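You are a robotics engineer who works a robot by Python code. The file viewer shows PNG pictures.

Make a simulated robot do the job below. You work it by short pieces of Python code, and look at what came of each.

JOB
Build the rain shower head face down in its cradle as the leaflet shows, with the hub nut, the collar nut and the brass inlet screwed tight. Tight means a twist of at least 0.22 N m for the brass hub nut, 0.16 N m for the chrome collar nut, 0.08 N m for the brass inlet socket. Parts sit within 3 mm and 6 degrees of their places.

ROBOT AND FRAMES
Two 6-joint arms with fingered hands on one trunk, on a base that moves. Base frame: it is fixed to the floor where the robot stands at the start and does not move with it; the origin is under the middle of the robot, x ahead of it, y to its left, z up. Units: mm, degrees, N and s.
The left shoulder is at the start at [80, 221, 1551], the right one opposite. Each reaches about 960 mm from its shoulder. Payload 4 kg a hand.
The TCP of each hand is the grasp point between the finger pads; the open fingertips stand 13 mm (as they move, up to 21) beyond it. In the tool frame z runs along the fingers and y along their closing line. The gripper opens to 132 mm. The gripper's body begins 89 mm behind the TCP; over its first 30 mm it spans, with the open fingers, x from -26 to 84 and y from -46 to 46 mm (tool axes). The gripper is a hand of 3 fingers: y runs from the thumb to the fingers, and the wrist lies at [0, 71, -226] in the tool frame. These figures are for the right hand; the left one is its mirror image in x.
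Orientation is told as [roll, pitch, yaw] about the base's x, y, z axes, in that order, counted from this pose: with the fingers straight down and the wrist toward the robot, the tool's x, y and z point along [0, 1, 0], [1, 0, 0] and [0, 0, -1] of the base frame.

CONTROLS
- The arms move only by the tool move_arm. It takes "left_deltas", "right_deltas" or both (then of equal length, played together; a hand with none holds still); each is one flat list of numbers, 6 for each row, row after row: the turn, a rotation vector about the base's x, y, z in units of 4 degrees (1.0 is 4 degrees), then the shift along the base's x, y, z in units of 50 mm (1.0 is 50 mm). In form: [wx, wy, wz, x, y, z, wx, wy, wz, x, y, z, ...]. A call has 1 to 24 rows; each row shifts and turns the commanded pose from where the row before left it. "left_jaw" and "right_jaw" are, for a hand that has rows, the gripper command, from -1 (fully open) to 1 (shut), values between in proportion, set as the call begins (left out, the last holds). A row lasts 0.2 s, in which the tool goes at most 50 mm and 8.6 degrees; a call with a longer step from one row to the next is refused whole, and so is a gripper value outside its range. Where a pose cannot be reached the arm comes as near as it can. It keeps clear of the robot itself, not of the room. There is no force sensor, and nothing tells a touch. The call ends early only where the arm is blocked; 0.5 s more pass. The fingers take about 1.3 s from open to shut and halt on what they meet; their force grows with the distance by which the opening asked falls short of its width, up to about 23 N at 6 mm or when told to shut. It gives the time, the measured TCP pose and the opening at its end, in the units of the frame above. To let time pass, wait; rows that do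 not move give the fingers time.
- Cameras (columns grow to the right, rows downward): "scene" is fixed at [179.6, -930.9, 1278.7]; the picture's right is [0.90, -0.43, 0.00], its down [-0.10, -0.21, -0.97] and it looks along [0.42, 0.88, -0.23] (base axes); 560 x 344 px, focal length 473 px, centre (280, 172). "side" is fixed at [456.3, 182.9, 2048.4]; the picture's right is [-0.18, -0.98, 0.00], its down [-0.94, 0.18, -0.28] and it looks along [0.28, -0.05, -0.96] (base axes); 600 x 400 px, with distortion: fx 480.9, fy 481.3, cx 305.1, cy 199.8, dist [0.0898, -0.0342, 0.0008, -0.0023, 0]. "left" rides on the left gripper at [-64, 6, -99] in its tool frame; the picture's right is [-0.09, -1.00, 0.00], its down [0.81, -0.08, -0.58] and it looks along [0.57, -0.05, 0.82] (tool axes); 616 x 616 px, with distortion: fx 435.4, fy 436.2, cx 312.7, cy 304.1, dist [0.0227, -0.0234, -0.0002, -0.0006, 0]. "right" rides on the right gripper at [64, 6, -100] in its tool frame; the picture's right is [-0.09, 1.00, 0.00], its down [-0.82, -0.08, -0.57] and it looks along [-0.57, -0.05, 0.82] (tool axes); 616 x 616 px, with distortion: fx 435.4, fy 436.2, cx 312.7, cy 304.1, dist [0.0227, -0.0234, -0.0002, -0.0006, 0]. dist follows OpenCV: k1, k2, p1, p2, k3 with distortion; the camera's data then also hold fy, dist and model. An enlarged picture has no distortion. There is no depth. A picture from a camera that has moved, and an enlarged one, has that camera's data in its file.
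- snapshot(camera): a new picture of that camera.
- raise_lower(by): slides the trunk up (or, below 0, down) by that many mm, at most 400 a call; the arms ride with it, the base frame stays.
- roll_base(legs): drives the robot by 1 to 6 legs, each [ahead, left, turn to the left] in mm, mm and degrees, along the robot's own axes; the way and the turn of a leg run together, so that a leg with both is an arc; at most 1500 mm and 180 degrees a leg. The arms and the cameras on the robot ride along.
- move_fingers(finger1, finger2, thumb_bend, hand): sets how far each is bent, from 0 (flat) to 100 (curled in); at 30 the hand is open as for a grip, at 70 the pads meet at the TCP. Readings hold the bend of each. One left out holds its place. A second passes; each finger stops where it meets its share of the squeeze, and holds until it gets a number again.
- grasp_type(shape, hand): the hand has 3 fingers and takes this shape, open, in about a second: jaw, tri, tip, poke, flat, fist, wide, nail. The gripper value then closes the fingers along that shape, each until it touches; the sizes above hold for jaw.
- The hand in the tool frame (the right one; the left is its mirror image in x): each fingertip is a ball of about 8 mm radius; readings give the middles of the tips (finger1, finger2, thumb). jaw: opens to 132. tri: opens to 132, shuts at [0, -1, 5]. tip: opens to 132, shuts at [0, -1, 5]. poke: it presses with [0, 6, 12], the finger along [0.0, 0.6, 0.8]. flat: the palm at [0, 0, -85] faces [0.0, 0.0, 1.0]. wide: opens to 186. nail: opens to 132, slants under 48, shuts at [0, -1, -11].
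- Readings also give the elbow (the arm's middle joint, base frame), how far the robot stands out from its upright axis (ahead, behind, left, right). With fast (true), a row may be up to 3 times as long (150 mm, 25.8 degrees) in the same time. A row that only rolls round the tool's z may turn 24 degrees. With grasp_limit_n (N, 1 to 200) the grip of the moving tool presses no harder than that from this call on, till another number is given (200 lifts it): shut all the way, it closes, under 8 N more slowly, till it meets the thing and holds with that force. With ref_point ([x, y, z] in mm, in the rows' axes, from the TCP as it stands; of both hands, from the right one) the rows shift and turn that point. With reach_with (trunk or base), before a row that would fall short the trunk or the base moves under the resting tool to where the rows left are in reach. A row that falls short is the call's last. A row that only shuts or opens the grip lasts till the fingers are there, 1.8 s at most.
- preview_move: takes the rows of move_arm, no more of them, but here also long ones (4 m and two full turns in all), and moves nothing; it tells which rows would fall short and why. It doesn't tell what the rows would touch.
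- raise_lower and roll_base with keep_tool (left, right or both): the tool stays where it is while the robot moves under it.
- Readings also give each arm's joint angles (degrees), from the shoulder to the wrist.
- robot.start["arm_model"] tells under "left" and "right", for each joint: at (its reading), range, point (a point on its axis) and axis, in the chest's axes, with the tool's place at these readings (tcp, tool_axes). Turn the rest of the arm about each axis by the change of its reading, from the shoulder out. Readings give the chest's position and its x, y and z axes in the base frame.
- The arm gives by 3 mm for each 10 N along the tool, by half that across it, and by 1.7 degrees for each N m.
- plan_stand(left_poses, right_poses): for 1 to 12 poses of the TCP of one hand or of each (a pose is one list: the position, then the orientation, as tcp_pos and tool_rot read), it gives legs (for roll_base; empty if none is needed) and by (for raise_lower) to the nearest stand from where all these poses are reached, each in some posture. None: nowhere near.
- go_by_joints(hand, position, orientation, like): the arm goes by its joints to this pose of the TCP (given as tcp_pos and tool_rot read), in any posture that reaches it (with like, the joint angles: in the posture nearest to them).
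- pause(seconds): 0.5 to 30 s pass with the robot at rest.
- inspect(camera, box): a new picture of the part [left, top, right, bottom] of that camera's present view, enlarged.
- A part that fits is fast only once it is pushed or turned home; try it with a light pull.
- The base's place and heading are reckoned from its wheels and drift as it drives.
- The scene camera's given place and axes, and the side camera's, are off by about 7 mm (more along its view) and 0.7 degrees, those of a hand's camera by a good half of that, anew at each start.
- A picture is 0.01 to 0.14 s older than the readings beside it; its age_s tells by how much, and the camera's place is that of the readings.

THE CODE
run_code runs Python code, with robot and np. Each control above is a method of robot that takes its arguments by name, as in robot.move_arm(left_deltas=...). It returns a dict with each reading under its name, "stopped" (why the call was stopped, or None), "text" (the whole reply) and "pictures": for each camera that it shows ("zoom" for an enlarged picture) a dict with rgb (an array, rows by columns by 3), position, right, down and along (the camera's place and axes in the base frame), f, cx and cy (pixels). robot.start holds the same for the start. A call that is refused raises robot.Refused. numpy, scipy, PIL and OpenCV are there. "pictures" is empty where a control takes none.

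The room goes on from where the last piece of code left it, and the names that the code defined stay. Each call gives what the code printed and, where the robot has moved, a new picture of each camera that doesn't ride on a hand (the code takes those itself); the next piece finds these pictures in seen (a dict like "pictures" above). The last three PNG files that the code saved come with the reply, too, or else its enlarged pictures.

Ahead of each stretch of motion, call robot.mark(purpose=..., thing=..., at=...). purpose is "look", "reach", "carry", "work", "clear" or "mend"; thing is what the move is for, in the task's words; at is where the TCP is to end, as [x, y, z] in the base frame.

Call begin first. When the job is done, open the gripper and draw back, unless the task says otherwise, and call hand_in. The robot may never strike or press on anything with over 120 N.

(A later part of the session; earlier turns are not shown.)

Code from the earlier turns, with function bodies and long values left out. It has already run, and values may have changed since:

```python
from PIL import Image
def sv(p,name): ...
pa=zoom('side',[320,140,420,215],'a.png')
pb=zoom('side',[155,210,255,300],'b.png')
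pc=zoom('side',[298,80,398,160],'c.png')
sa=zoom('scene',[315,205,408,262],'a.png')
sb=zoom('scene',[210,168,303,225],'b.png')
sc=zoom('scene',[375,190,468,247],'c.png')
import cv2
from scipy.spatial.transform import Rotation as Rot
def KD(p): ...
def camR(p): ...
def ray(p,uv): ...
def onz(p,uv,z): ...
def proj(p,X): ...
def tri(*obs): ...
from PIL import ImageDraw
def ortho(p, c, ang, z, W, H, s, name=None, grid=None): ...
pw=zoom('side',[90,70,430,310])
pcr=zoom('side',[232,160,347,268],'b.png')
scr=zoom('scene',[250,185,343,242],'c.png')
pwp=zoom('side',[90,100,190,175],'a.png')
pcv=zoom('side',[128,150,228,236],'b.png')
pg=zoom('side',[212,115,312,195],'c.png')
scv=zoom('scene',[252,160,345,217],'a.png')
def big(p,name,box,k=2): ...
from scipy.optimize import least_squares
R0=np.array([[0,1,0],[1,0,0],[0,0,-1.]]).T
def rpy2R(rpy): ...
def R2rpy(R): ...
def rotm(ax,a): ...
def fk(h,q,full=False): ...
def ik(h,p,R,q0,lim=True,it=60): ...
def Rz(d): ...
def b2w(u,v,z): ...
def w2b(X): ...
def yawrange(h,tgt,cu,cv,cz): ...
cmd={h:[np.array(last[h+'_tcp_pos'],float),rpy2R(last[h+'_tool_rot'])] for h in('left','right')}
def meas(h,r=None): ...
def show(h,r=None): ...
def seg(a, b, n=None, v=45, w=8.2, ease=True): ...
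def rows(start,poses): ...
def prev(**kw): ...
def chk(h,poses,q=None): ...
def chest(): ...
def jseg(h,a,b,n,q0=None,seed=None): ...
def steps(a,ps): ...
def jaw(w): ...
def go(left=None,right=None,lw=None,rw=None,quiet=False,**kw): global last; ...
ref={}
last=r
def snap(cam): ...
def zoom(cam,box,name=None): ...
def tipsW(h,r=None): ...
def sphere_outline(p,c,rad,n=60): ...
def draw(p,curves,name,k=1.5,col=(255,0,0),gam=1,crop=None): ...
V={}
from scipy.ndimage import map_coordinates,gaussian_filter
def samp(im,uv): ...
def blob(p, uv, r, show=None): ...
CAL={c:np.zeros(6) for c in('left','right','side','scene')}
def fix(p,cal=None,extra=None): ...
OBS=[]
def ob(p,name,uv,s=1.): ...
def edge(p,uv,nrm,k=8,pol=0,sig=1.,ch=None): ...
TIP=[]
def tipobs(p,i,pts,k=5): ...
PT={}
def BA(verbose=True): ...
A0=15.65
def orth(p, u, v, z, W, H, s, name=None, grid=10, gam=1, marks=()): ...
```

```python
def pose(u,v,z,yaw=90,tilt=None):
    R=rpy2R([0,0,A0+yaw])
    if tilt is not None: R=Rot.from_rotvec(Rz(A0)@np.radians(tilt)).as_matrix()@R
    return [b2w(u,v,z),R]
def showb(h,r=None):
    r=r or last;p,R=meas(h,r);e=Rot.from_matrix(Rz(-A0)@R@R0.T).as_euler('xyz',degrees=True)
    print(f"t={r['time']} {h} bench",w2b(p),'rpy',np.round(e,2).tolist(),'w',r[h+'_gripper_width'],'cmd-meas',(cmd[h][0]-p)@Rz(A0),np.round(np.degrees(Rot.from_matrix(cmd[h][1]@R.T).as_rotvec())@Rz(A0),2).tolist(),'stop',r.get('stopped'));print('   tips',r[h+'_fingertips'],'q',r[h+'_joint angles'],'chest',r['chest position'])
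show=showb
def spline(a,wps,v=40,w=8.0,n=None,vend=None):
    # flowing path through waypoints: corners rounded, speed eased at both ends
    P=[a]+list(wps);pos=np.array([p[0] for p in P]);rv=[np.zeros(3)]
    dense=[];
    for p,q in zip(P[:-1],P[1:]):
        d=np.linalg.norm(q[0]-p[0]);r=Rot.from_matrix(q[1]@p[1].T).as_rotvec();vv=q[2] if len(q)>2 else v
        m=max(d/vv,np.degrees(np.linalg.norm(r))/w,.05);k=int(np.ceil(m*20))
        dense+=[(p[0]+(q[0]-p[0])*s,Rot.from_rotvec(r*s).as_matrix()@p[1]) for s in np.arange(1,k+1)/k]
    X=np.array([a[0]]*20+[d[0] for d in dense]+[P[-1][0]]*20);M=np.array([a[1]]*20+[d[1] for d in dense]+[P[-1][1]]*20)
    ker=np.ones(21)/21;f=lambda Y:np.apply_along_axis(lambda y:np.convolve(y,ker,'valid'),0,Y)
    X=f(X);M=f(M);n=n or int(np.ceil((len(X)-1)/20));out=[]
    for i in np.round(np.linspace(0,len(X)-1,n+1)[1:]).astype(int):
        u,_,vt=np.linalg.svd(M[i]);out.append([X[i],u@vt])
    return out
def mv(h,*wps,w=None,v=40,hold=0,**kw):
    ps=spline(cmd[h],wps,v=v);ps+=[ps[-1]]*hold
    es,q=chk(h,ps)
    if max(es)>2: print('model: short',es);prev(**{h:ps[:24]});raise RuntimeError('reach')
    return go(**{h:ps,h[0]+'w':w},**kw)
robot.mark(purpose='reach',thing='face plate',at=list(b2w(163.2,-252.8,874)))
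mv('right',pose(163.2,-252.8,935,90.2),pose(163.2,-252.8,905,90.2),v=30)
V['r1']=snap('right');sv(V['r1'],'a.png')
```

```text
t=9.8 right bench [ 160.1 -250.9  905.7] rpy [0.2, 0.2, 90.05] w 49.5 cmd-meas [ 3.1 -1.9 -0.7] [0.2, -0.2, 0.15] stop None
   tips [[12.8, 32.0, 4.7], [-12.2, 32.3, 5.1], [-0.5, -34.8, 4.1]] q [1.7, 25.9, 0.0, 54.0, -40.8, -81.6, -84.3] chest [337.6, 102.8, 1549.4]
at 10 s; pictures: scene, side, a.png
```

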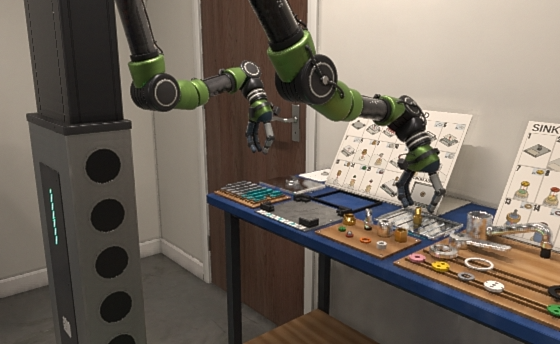

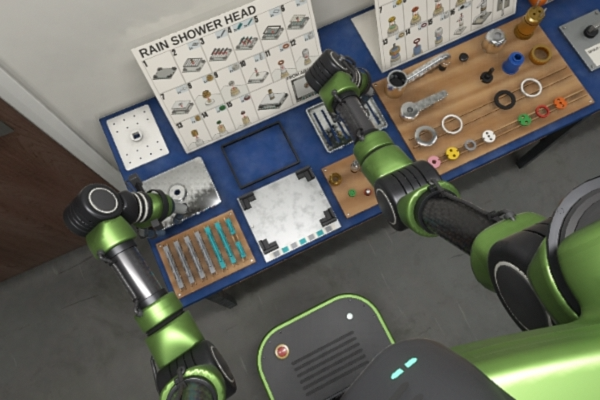

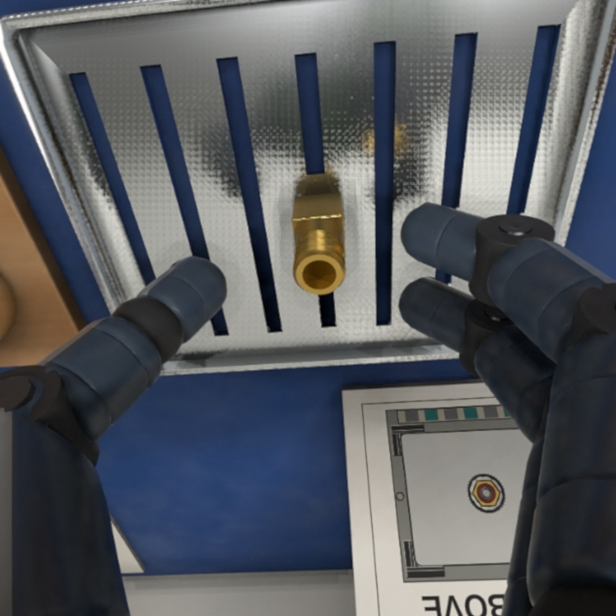

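```python
def line(a,b,n=12,e=.08):
    a,b=np.array(a,float),np.array(b,float);s=np.linspace(e,1-e,n)[:,None];return a+(b-a)*s,np.tile((b-a)/np.linalg.norm(b-a),(n,1))
def circ(c,r,a0=0,a1=360,n=36):
    t=np.radians(np.linspace(a0,a1,n));return np.array(c,float)+r*np.c_[np.cos(t),np.sin(t),0*t],np.c_[-np.sin(t),np.cos(t),0*t]
def cat(L): return np.vstack([l[0] for l in L]),np.vstack([l[1] for l in L])
def place(m,x):
    # x: u,v,z,yaw[,tilt about u, tilt about v] in the bench frame -> world
    R=Rz(A0)@(Rot.from_rotvec(np.radians([x[4],x[5],0])).as_matrix() if len(x)>4 else np.eye(3))@Rz(x[3])
    return m[0]@R.T+b2w(*x[:3]),m[1]@R.T
def fingermask(p,X):
    # True where a point is hidden by the fingers (coarse capsules)
    if p['cam'] not in('left','right'):return np.zeros(len(X),bool)
    h=p['cam'];pp,R=meas(h,p['rd']);o=(p['position']-pp)@R;Y=(X-pp)@R;hid=np.zeros(len(X),bool)
    for i,t in enumerate(np.array(p['rd'][h+'_fingertips'])):
        sg=1 if i<2 else -1;x=np.sign(t[0])*12 if i<2 else 0
        k1=t+[(x-t[0])*.3,sg*15,-16];k2=np.array([x,sg*(abs(t[1])*.55+30),-42]);k3=np.array([x,sg*30,-90])
        for a,b,r in((t,t,9.5),(t,k1,10),(k1,k2,14),(k2,k3,15)):
            for s in np.linspace(0,1,6):
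                c=a+(b-a)*s-o;d=Y-o;L=np.linalg.norm(d,axis=1);d=d/L[:,None];hid|=(np.linalg.norm(np.cross(d,c),axis=1)<r)&(L>d@c)
    return hid
def efit(pics,model,x0,sig,ks=(8,4,2.5),gmin=2,name=None,kd=1.5,pol=0,ch=None,gam=.8,mask=True,quiet=False):
    pics=[fix(p) for p in (pics if isinstance(pics,list) else [pics])];x0=np.array(x0,float);x=x0.copy();sig=np.array(sig,float);fr=sig>0
    for k in ks:
        X,T=model(x);D=[]
        for p in pics:
            uv=proj(p,X);t=proj(p,X+T*.05)-uv;t/=np.linalg.norm(t,axis=1)[:,None];n=np.c_[-t[:,1],t[:,0]]
            H,W=p['rgb'].shape[:2];E,g=edge(p,uv,n,k,pol=pol,ch=ch)
            ok=(uv[:,0]>3)&(uv[:,0]<W-4)&(uv[:,1]>3)&(uv[:,1]<H-4)&(g>gmin)&(((X-p['position'])@p['along'])>0)
            if mask:ok&=~fingermask(p,X)
            D.append((p,E,n,ok))
        def res(y):
            xx=x.copy();xx[fr]=y;X=model(xx)[0]
            return np.concatenate([((proj(p,X)-E)*n).sum(1)[ok] for p,E,n,ok in D]+[((xx-x0)[fr]/sig[fr])])
        s=least_squares(res,x[fr],loss='cauchy',f_scale=max(.7,k/4),x_scale=1.,diff_step=None);x[fr]=s.x
    r=s.fun[:-fr.sum()]
    if not quiet:print('fit',np.round(x,2).tolist(),'n',len(r),'med',round(float(np.median(abs(r))),2),'inl',round(float((abs(r)<1.5).mean()),2))
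    if name:
        ims=[]
        for p,E,n,ok in D:
            im=draw(p,[],None,k=kd,gam=gam);uv=(proj(p,model(x)[0])+.5)*kd-.5
            for a,o in zip(uv,ok):
                if np.abs(a).max()<5000:cv2.circle(im,tuple(np.round(a*16).astype(int)),22,(255,0,0) if o else (255,255,0),-1,cv2.LINE_AA,4)
            ims.append(im)
        H=max(i.shape[0] for i in ims);Image.fromarray(np.hstack([np.pad(i,((0,H-i.shape[0]),(0,0),(0,0))) for i in ims])).save(name)
    return x
def slots(w=6.2,L=107.2,which=range(7),pitch=24):
    S=[]
    for i in which:
        v=(3-i)*pitch
        for a,b in([(-L/2,L/2)] if i!=3 else [(-L/2+.6,-16),(16,L/2-.6)]):
            n=14 if i!=3 else 5
            S+=[line((a,v+w/2,0),(b,v+w/2,0),n),line((b,v-w/2,0),(a,v-w/2,0),n)]
            if i!=3:S+=[line((a,v-w/2,0),(a,v+w/2,0),4,.25),line((b,v+w/2,0),(b,v-w/2,0),4,.25)]
    return cat(S)
mS=lambda x:place(slots(x[6],x[7]),x[:6])
for k in('r0','r1'):
    x=efit(V[k],mS,[163.2,-252.6,855,.2,0,0,6.2,107.2],[5,5,5,2,1,1,1,2],name='a.png',ks=(6,3,2,2))
x=efit(V['r0w'],mS,[163.2,-252.6,855,.2,0,0,6.2,107.2],[5,5,5,2,1,1,1,2],ks=(6,3,2,2))
```

```text
fit [162.48, -252.58, 856.0, 0.14, 0.01, -0.25, 6.34, 106.77] n 187 med 0.02 inl 0.98
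fit [161.54, -252.01, 855.61, 0.2, 0.16, -0.44, 6.58, 106.66] n 174 med 0.25 inl 0.93
fit [162.54, -252.48, 856.13, 0.13, -0.03, -0.29, 6.5, 106.88] n 184 med 0.01 inl 0.99
at 10 s; pictures: a.png
```

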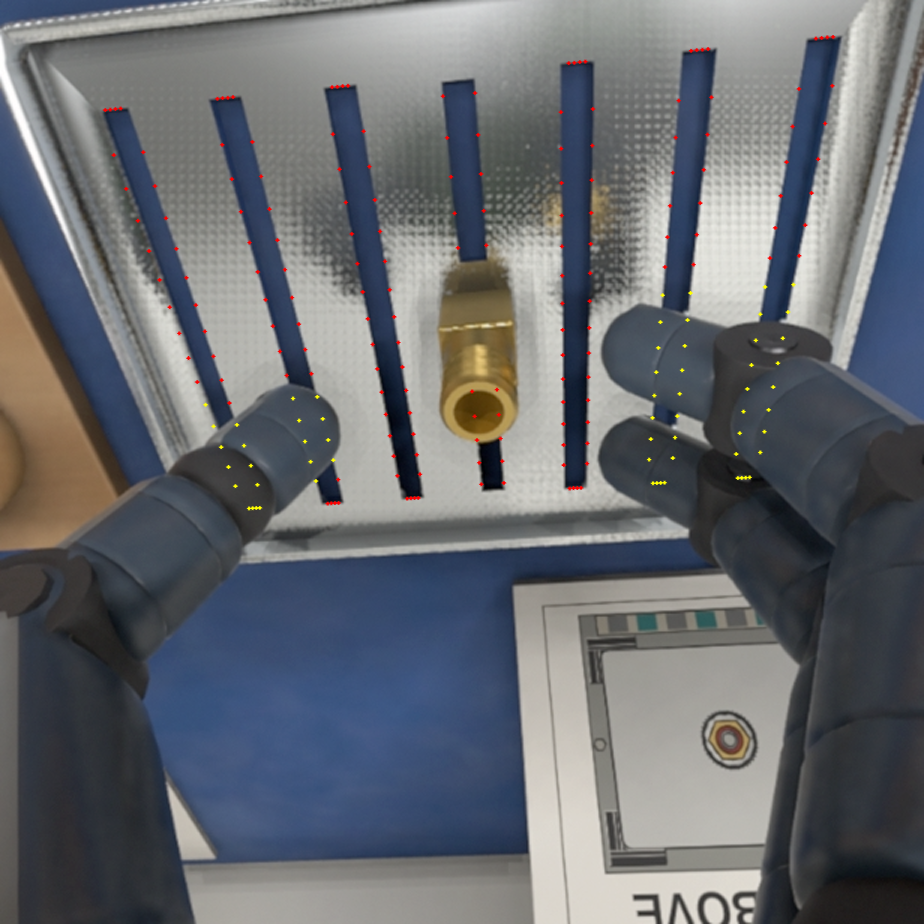

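```python
def corr(h,T):
    # command that brings the measured pose to T, given the present command-reading offset
    p,R=meas(h);return [T[0]+cmd[h][0]-p,T[1]@R.T@cmd[h][1]]
def rel(h,du=0,dv=0,dz=0,dyaw=0,base=None):
    b=base or cmd[h];return [b[0]+Rz(A0)@np.array([du,dv,dz]),Rz(dyaw)@b[1]]
def grip(h,w,lim=None,n=1):
    kw={} if lim is None else {'grasp_limit_n':lim}
    return go(**{h:[cmd[h]]*n,h[0]+'w':w},**kw)
T=corr('right',pose(161.5,-252.3,874.6,90.2,[.1,-.3,0]))
mv('right',T,v=18,w=34)
V['r2']=snap('right')
x=efit(V['r2'],mS,[161.5,-252.2,855.6,.2,0,-.3,6.5,106.8],[5,5,5,2,1,1,0,0],ks=(8,3,2,2),name='a.png')
```

```text
t=11.1 right bench [ 162.7 -252.7  873.3] rpy [-0.5, -0.5, 90.55] w 33.2 cmd-meas [ 1.9 -1.5  0.6] [-0.2, -0.0, -0.2] stop None
   tips [[11.6, 24.4, 5.3], [-12.2, 24.5, 4.4], [-0.4, -25.5, 3.2]] q [2.1, 28.3, 0.0, 44.7, -41.1, -75.2, -80.2] chest [337.2, 102.7, 1549.4]
fit [160.99, -252.47, 854.55, 0.12, 0.07, -0.44, 6.5, 106.8] n 147 med 0.25 inl 0.93
at 11 s; pictures: scene, side, a.png
```

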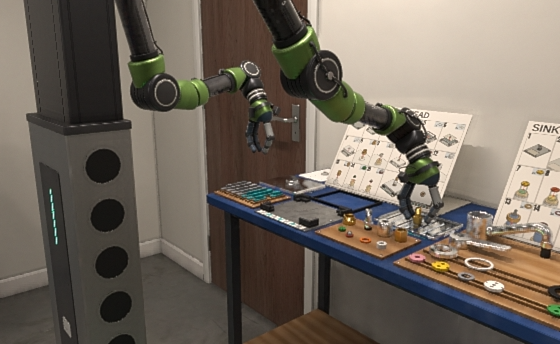

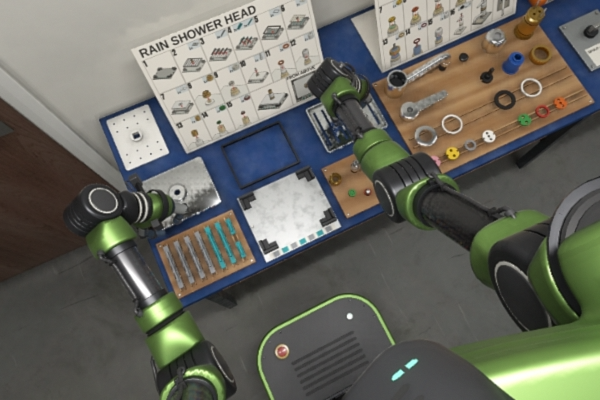

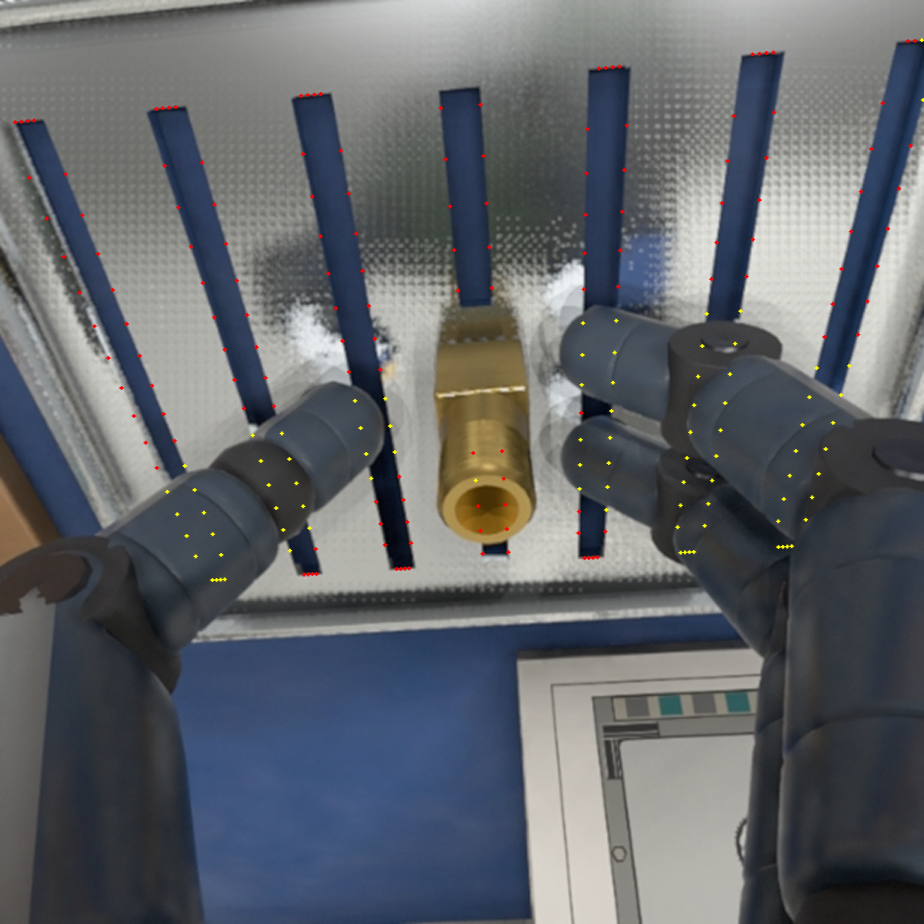

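```python
grip('right',0,lim=16)
V['r3']=snap('right')
x=efit(V['r3'],mS,[162,-252.2,855,.2,0,-.3,6.5,106.8],[5,5,5,2,1,1,0,0],ks=(8,3,2,2),name='a.png')
```

```text
t=12.9 right bench [ 162.8 -253.1  873.3] rpy [-0.3, -0.5, 90.55] w 13.4 cmd-meas [ 1.8 -1.1  0.6] [-0.2, -0.2, -0.2] stop None
   tips [[12.1, 14.5, 4.4], [-12.8, 11.8, 4.3], [-0.2, -15.2, 2.6]] q [2.2, 28.3, 0.0, 44.5, -41.1, -75.1, -80.1] chest [337.7, 102.7, 1549.4]
fit [160.56, -254.24, 858.69, 0.23, 3.26, 1.67, 6.5, 106.8] n 118 med 0.76 inl 0.76
at 13 s; pictures: scene, side, a.png
```

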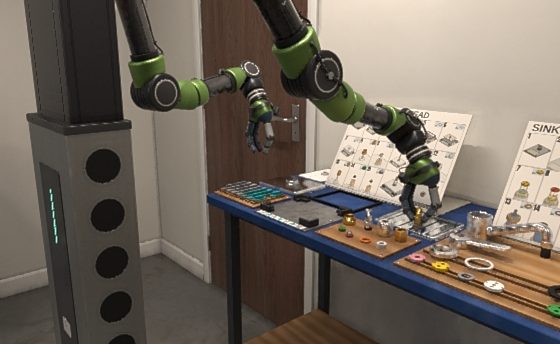

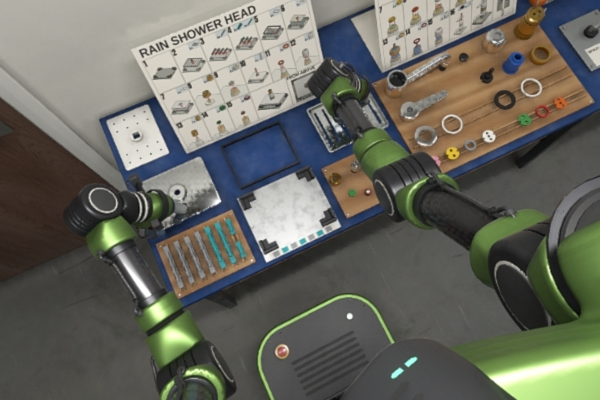

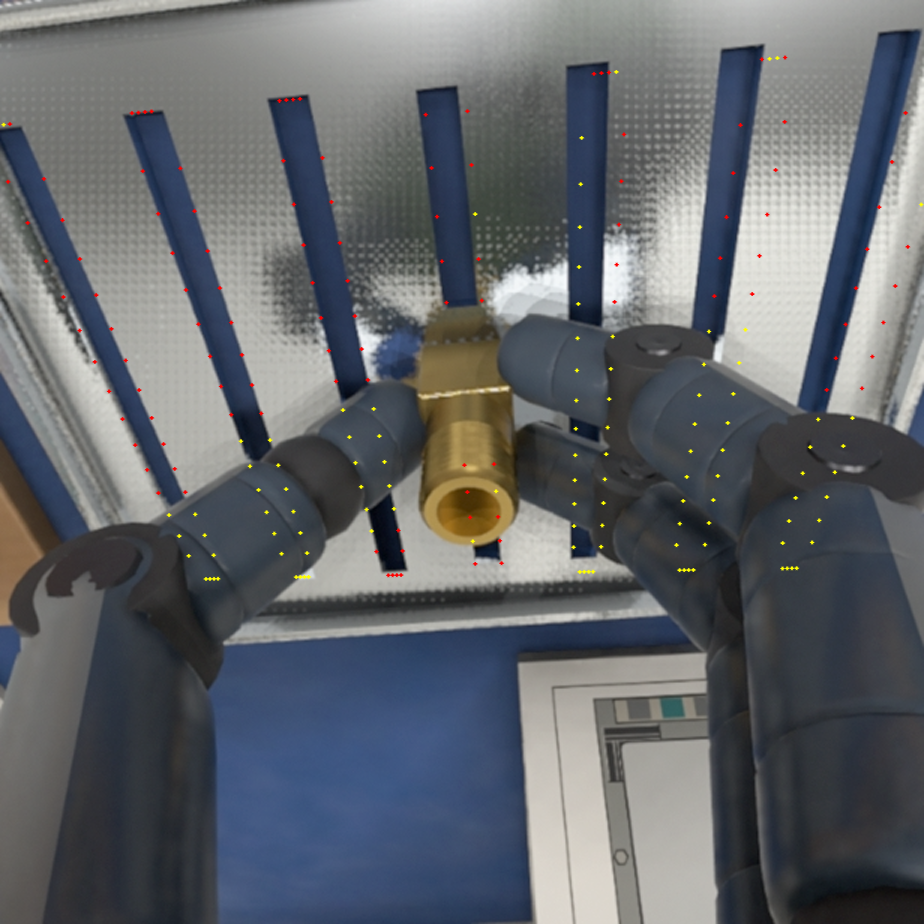

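```python
def mfit(pics,model,x0,sig,tries,**kw):
    # coarse grid search on edge strength, then refine
    ps=[fix(p) for p in (pics if isinstance(pics,list) else [pics])];best=None;pol=kw.get('pol',0);ch=kw.get('ch')
    ims=[gaussian_filter(p['rgb'].astype(np.float32),(1.5,1.5,0)) for p in ps]
    X,T=model(np.array(x0,float));oks=[~fingermask(p,X) for p in ps]
    for d in tries:
        x=np.array(x0,float);x[:len(d)]+=d;X,T=model(x);sc=0
        for p,im,ok in zip(ps,ims,oks):
            uv=proj(p,X);t=proj(p,X+T*.05)-uv;t/=np.linalg.norm(t,axis=1)[:,None];n=np.c_[-t[:,1],t[:,0]]
            g=samp(im,uv+1.5*n)-samp(im,uv-1.5*n)
            g=(g@np.array(ch if ch is not None else [1/3]*3))*pol if pol else np.linalg.norm(g,axis=1)
            sc+=np.tanh(g/25)[ok].sum()
        if best is None or sc>best[0]:best=(sc,x)
    return efit(pics,model,best[1],sig,**kw)
import itertools
def grid(*ax): return [np.array(g,float) for g in itertools.product(*ax)]
G3=grid(np.arange(-3,3.1,1),np.arange(-4,4.1,.8),[0],np.arange(-3,3.1,1))
for pol in(1,-1):
    x=mfit(V['r3'],mS,[162,-252.2,855,.2,0,-.3,6.5,106.8],[5,5,5,2,1,1,0,0],G3,ks=(4,3,2,2),pol=pol)
V['sc1']=zoom('scene',[250,185,343,242]);V['sd1']=zoom('side',[232,160,347,268])
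big(V['sc1'],'b.png',(0,0,560,344),2);big(V['sd1'],'c.png',(80,0,520,396),2)
```

```text
fit [165.18, -248.38, 854.12, 0.92, -0.06, -0.56, 6.5, 106.8] n 85 med 0.26 inl 0.8
fit [160.3, -255.03, 854.01, 1.02, 0.05, -0.35, 6.5, 106.8] n 134 med 0.24 inl 0.9
at 13 s; pictures: b.png, c.png
```

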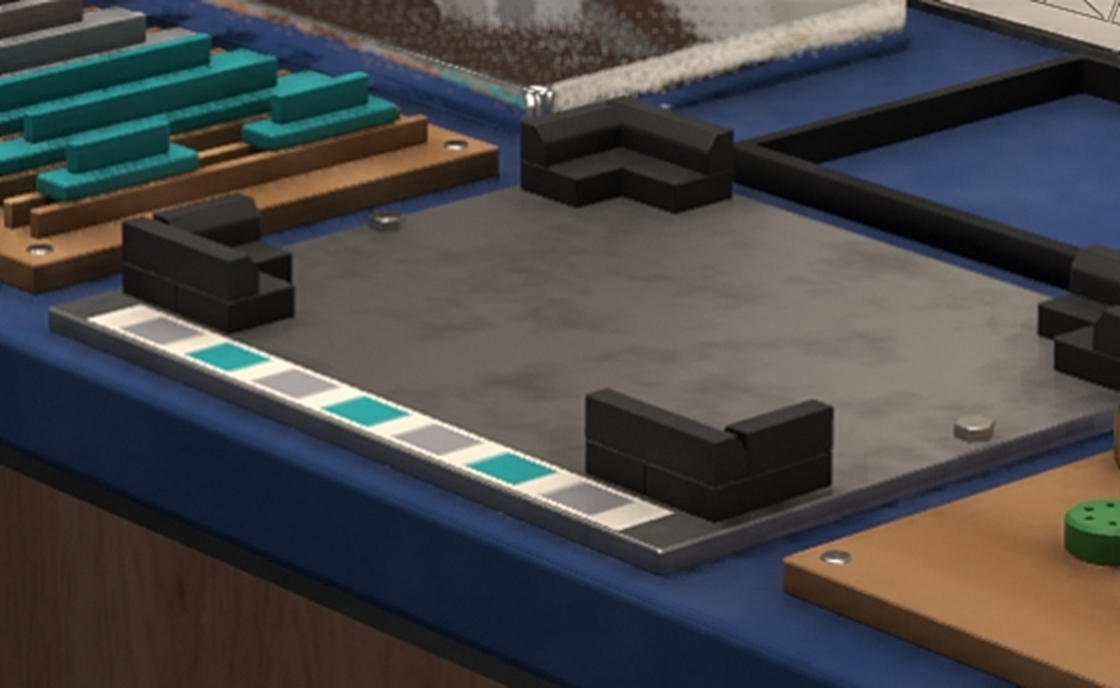

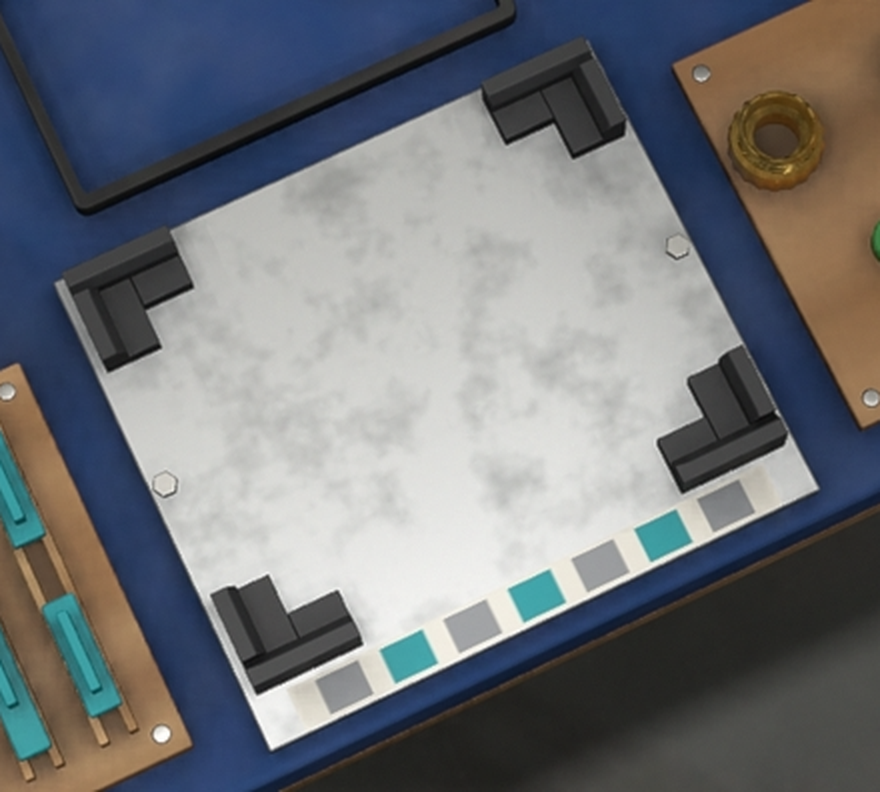

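```python
def objT(x):
    R=Rz(A0)@(Rot.from_rotvec(np.radians([x[4],x[5],0])).as_matrix() if len(x)>4 else np.eye(3))@Rz(x[3]);return [b2w(*x[:3]),R]
def objx(T):
    R=Rz(-A0)@T[1];z=R[:,2];rv=np.cross([0,0,1],z);rv=rv/max(np.linalg.norm(rv),1e-9)*np.arccos(np.clip(z[2],-1,1));Y=Rot.from_rotvec(-rv).as_matrix()@R
    return np.r_[w2b(T[0]),np.degrees(np.arctan2(Y[1,0],Y[0,0])),np.degrees(rv[:2])]
def inhand(h,x,r=None):
    p,R=meas(h,r);T=objT(x[:6]);return [R.T@(T[0]-p),R.T@T[1]]
def handfor(H,x):
    T=objT(x);R=T[1]@H[1].T;return [T[0]-R@H[0],R]
def held(h,H):
    p,R=meas(h);return objx([p+R@H[0],R@H[1]])
H=inhand('right',x);print(H[0])
off={'right':Rz(A0)@np.array([1.8,-1.2,0.3]),'left':np.zeros(3)}
def cm(h,T): return [T[0]+off[h],T[1]]
robot.mark(purpose='carry',thing='face plate',at=list(handfor(H,[0,0,867.8,0])[0]))
a=rel('right',dz=25)+[15];b=rel('right',du=-5,dv=8,dz=72)+[30]
mv('right',a,b,cm('right',handfor(H,[0,0,926,0])),cm('right',handfor(H,[0,0,885,0]))+[22],v=40)
V['r4']=snap('right');print(held('right',H))
x=mfit(V['r4'],mS,list(held('right',H))+[6.5,106.8],[5,5,5,2,2,2,0,0],G3,ks=(4,3,2,2),pol=-1,name='a.png')
V['sc2']=zoom('scene',[255,178,365,245]);big(V['sc2'],'b.png',(0,0,560,344),2)
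```

```text
[ 2.6 -2.  19.3]
t=16.2 right bench [  3.1   2.6 904.9] rpy [0.0, -0.4, 89.65] w 10.4 cmd-meas [ 1.4 -2.  -0.3] [0.06, 0.05, -0.12] stop None
   tips [[12.1, 14.5, 4.4], [-12.6, 7.0, 4.1], [-0.4, -11.9, 3.0]] q [-32.4, 9.8, 0.0, 77.4, -34.0, -108.1, -61.2] chest [335.6, 104.0, 1550.2]
[  0.4   0.7 885.6   0.1  -0.1  -0. ]
fit [3.12, -1.16, 886.73, 3.72, -2.94, -0.69, 6.5, 106.8] n 62 med 1.67 inl 0.45
at 16 s; pictures: scene, side, a.png, b.png
```

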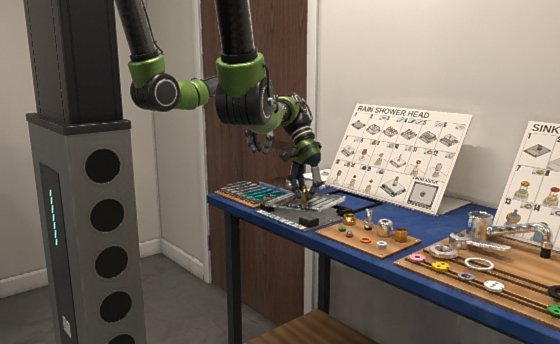

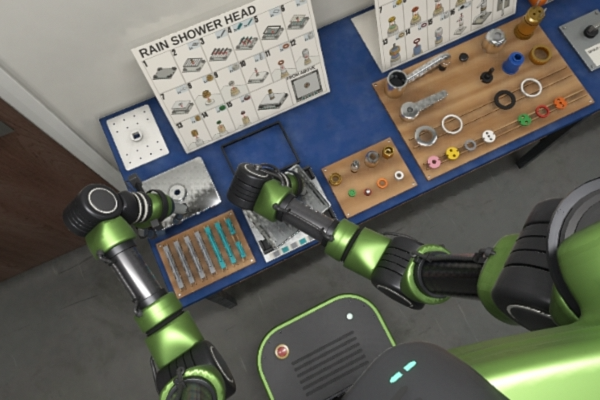

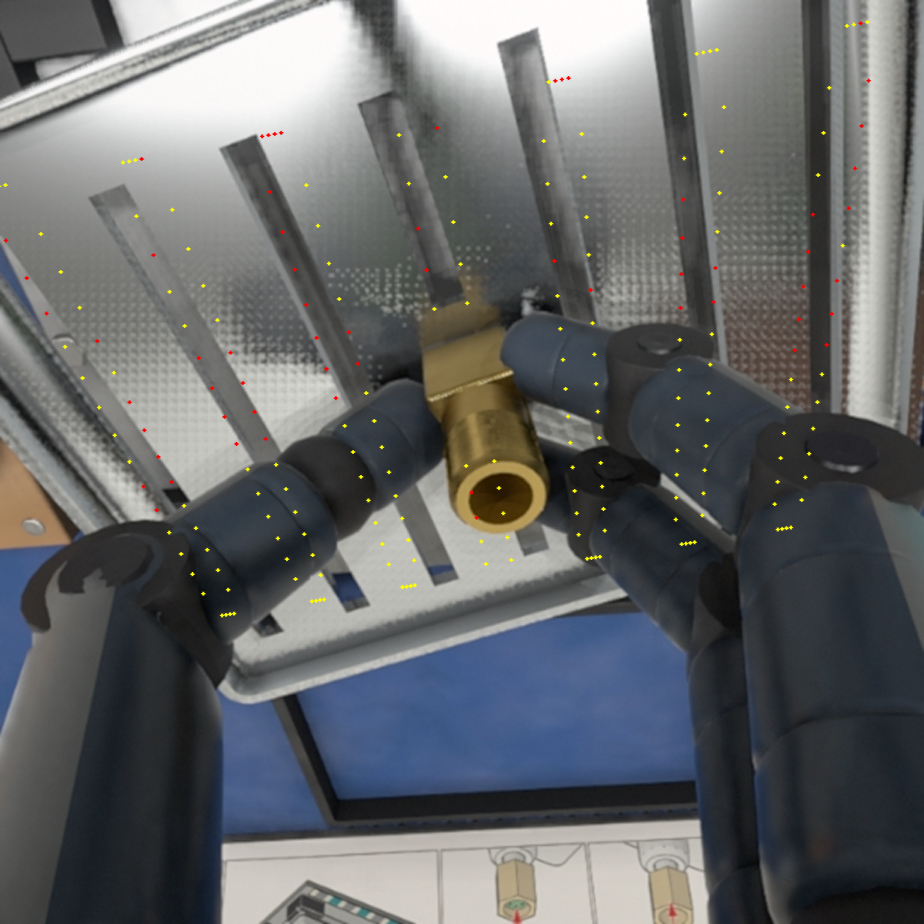

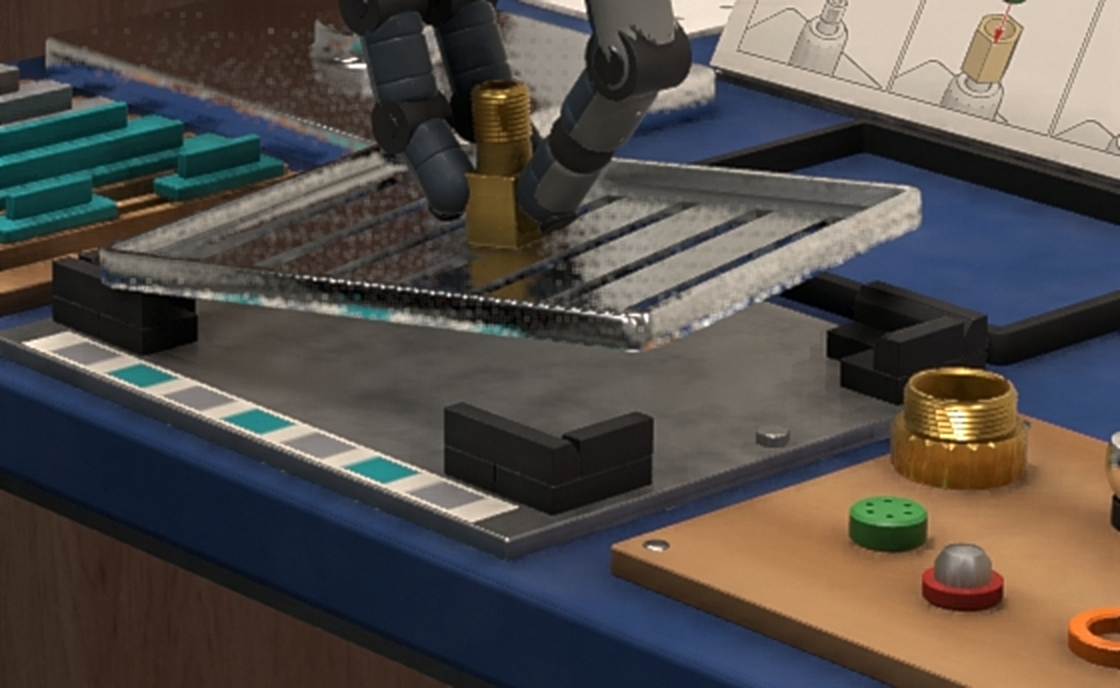

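```python
def pnp(obs,x0,sig=None):
    # obs: (picture, model point, pixel)
    ps={id(p):fix(p) for p,_,_ in obs};x0=np.array(x0,float);sig=np.array(sig or [30,30,30,30,10,10],float)
    def res(x):
        T=objT(x);return np.r_[np.concatenate([proj(ps[id(p)],T[0]+T[1]@np.array(m,float))-uv for p,m,uv in obs]),(x-x0)/sig]
    s=least_squares(res,x0);print('pnp',np.round(s.x,2).tolist(),'rms',round(s.fun[:-6].std(),2));return s.x
L=53.4
x=pnp([(V['r4'],m,np.array(uv)/1.5) for m,uv in[((-L,-48,0),(108,191)),((-L,-24,0),(238,142)),((-53,0,0),(377,98)),((-L,24,0),(518,37)),((L,-72,0),(272,633)),((L,-48,0),(357,606)),((L,-24,0),(446,580)),((53,0,0),(537,551)),((0,0,42.5),(500,497))]],[0,0,885,10,0,0])
x=efit(V['r4'],mS,list(x)+[6.5,106.8],[3,3,3,2,1,1,0,0],ks=(3,2,2),name='a.png')
H=inhand('right',x);print(H[0])
```

```text
pnp [-0.72, 0.76, 886.75, 11.94, -5.37, -0.98] rms 0.75
fit [-1.2, 0.75, 887.5, 12.11, -5.04, -1.46, 6.5, 106.8] n 127 med 0.26 inl 0.91
[ 4.3 -2.  17.4]
at 16 s; pictures: a.png
```

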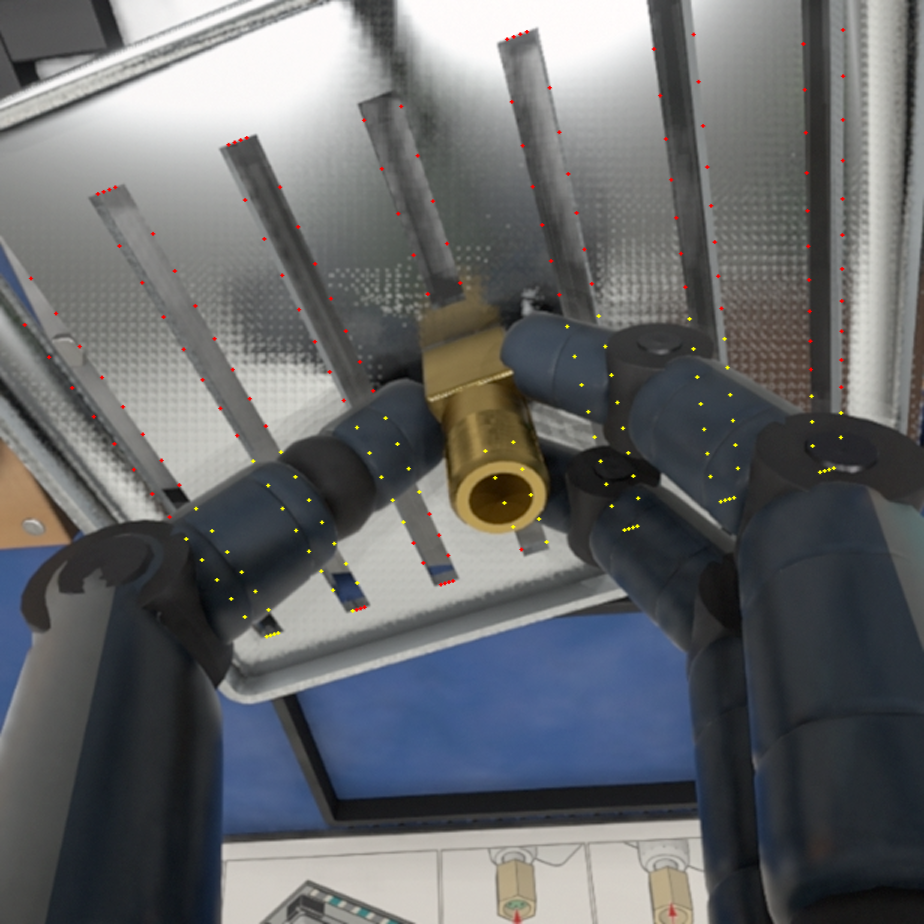

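```python
T=corr('right',handfor(H,[0,0,882,0]))
ps=spline(cmd['right'],[T],w=4);print(chk('right',ps));r=prev(right=ps)
if 'every row' in r['text']:
    robot.mark(purpose='carry',thing='face plate',at=list(handfor(H,[0,0,867.8,0])[0]))
    go(right=ps)
    V['r5']=snap('right');print(held('right',H))
    x=mfit(V['r5'],mS,list(held('right',H))+[6.5,106.8],[5,5,5,2,2,2,0,0],G3,ks=(4,3,2,2),pol=-1,name='a.png')
    V['sc2']=zoom('scene',[255,178,365,245]);big(V['sc2'],'b.png',(0,0,560,344),2)
    V['sd2']=zoom('side',[232,160,347,268]);big(V['sd2'],'c.png',(80,0,520,396),2)
```

```text
([0.0, 0.0, 0.0, 0.0, 0.0], array([ -27.9,   10.8,    0. ,   75.6,  -26.1, -109.7,  -53.3]))
every row is in reach
right fingertips at the last pose, as now bent (base frame): [[774.0, 188.0, 896.0], [798.0, 182.0, 896.0], [787.0, 162.0, 896.0]]
t=17.6 right bench [  5.2  -1.7 899.7] rpy [1.5, -5.5, 77.35] w 10.5 cmd-meas [ 0.9 -0.9 -0.6] [-0.0, 0.05, -0.01] stop None
   tips [[12.1, 14.5, 4.4], [-12.6, 7.0, 4.1], [-0.4, -11.9, 3.0]] q [-28.3, 10.1, 0.0, 77.0, -26.0, -110.2, -53.1] chest [335.8, 103.9, 1550.2]
[  0.5  -1.  882.3  -0.1   0.1  -0. ]
fit [0.41, -0.77, 882.93, 0.89, -0.27, 1.63, 6.5, 106.8] n 105 med 0.24 inl 0.79
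at 18 s; pictures: scene, side, a.png, b.png, c.png
```

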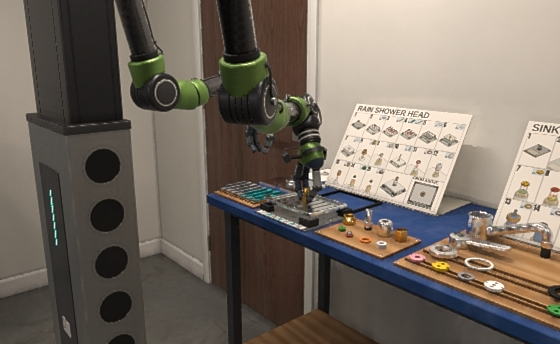

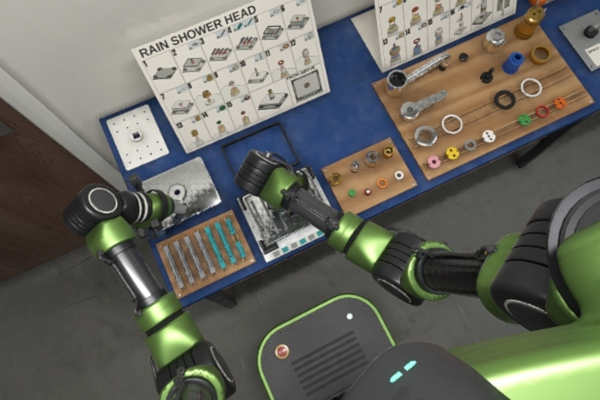

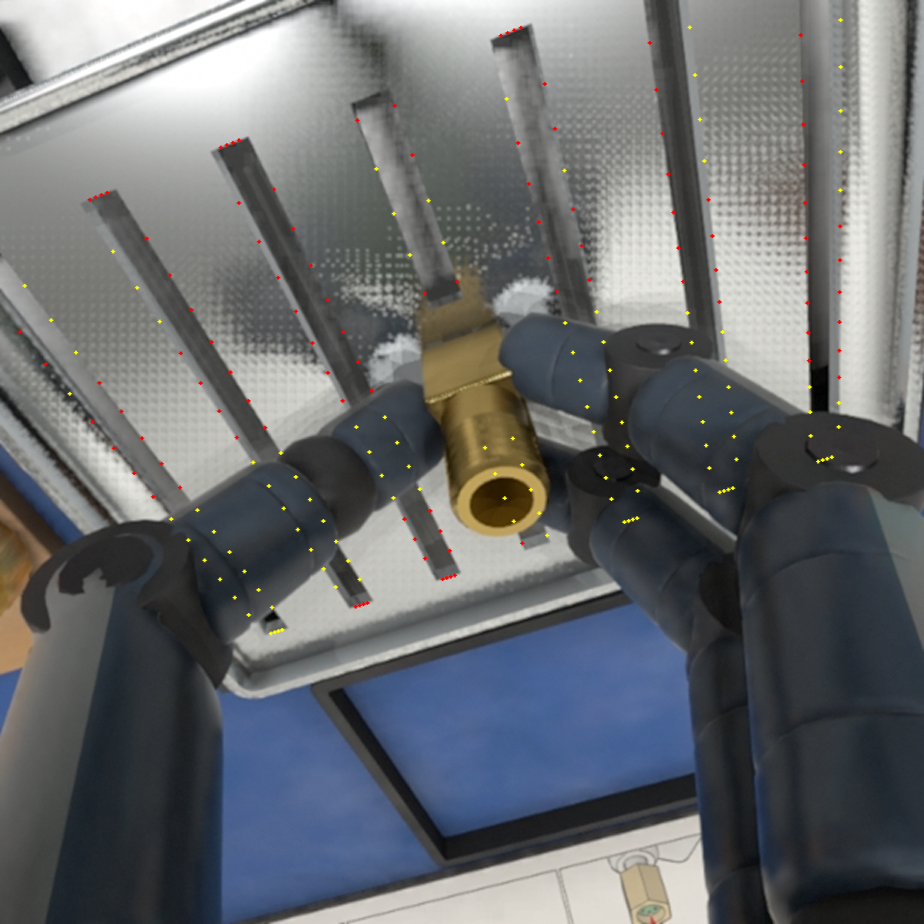

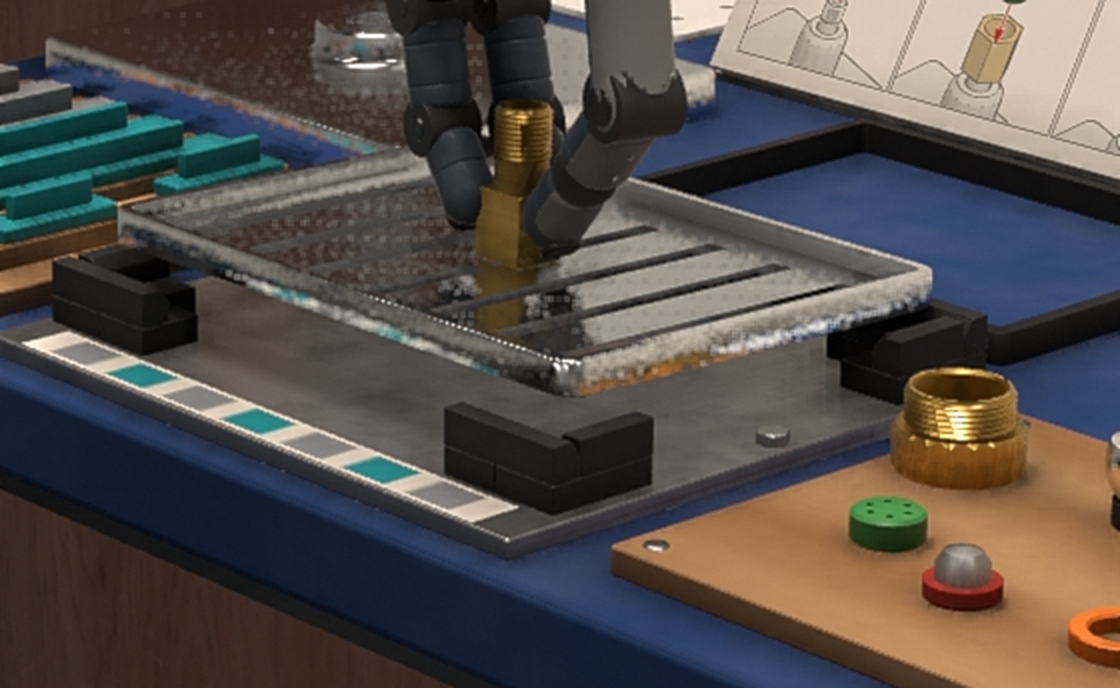

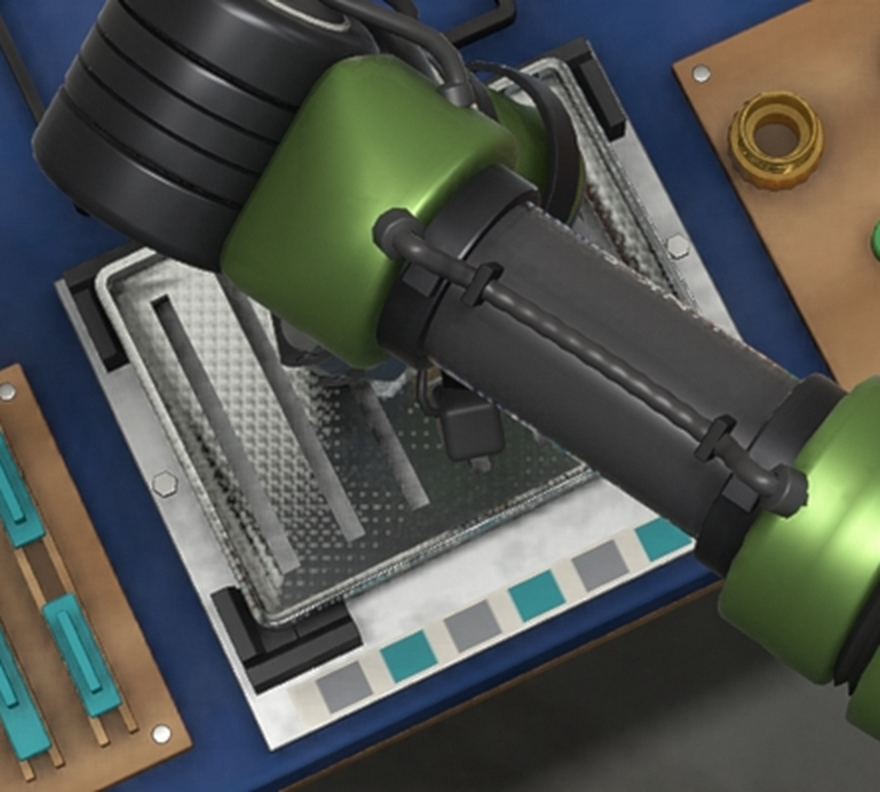

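```python
def rrect(a,b,r,z=0):
    P=[]
    for cx,cy,a0 in((a-r,b-r,0),(-a+r,b-r,90),(-a+r,-b+r,180),(a-r,-b+r,270)):P+=list(circ((cx,cy,z),r,a0,a0+90,6)[0])
    return np.array(P+[P[0]])
def pl(P,x): return place((np.array(P,float),np.array(P,float)),x)[0]
x5=x.copy()
cur=[pl(rrect(70,90,6,8),x[:6]),pl(rrect(70,90,6,-2.5),x[:6]),pl(circ((0,0,42.5),7)[0],x[:6])]+[pl(np.array(rrect(53.4,3.2,.1))+[0,v,0],x[:6]) for v in(72,48,24)]+[pl(rrect(70.5,90.5,.1,0),[0,0,865.3,0])]
draw(fix(V['sd2']),cur,'a.png',k=2,crop=(80,0,520,396));draw(fix(V['sc2']),cur,'b.png',k=2)
```

```text
at 18 s; pictures: a.png, b.png
```

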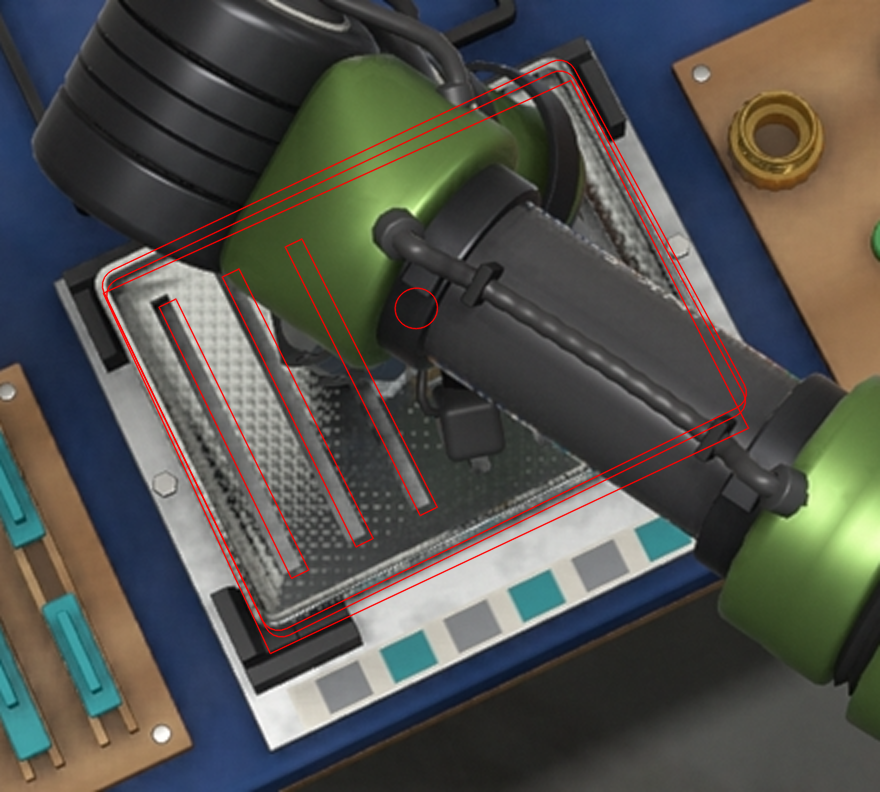

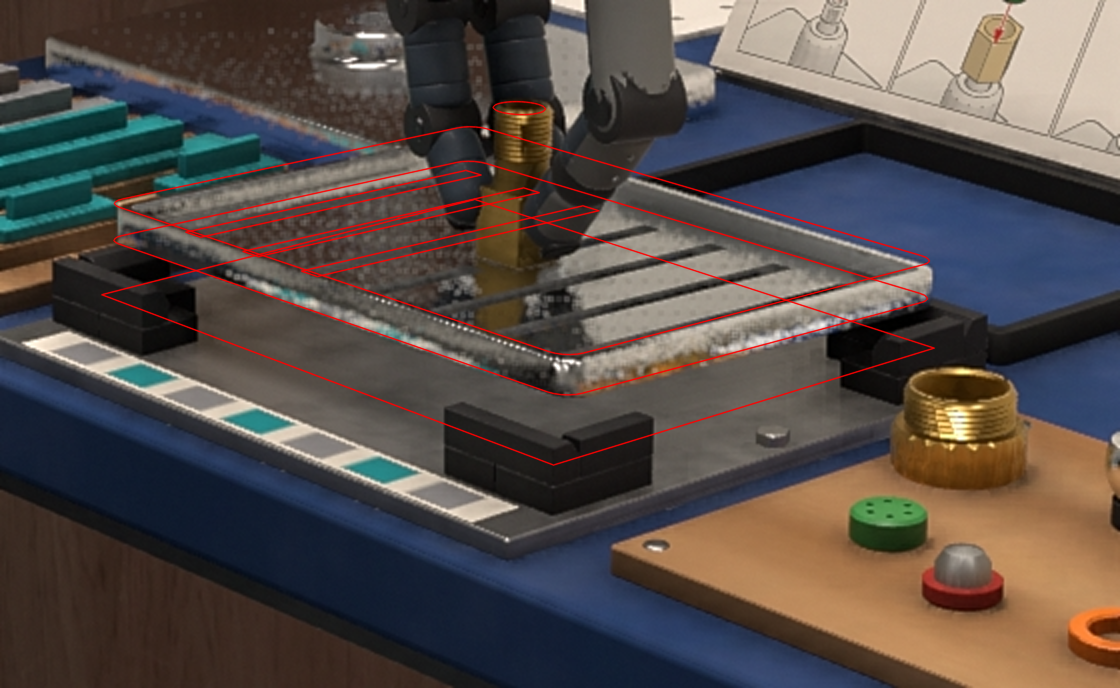

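```python
H=inhand('right',x5)
mv('right',corr('right',handfor(H,[-.5,-.6,876,0]))+[8],corr('right',handfor(H,[-.5,-.6,867,0]))+[5])
V['r6']=snap('right');print(held('right',H))
x=mfit(V['r6'],mS,list(held('right',H))+[6.5,106.8],[5,5,5,2,2,2,0,0],G3,ks=(4,3,2,2),pol=-1)
V['sc2']=zoom('scene',[255,178,365,245]);big(V['sc2'],'b.png',(0,0,560,344),2)
V['sd2']=zoom('side',[232,160,347,268]);big(V['sd2'],'c.png',(80,0,520,396),2)
```

```text
t=18.8 right bench [  2.4  -1.5 888.2] rpy [-0.1, -5.9, 76.45] w 12.2 cmd-meas [ 2.2 -1.1 -4.9] [0.22, 0.06, 0.16] stop None
   tips [[11.9, 14.3, 4.4], [-12.6, 7.0, 4.1], [0.8, -12.1, 2.6]] q [-28.7, 9.4, 0.0, 75.8, -25.6, -108.1, -50.1] chest [334.3, 103.3, 1549.7]
[ -1.9  -0.5 871.3  -0.2  -0.2  -0. ]
fit [-1.32, -0.47, 870.33, -0.35, -0.49, -0.84, 6.5, 106.8] n 105 med 0.96 inl 0.61
at 19 s; pictures: scene, side, b.png, c.png
```

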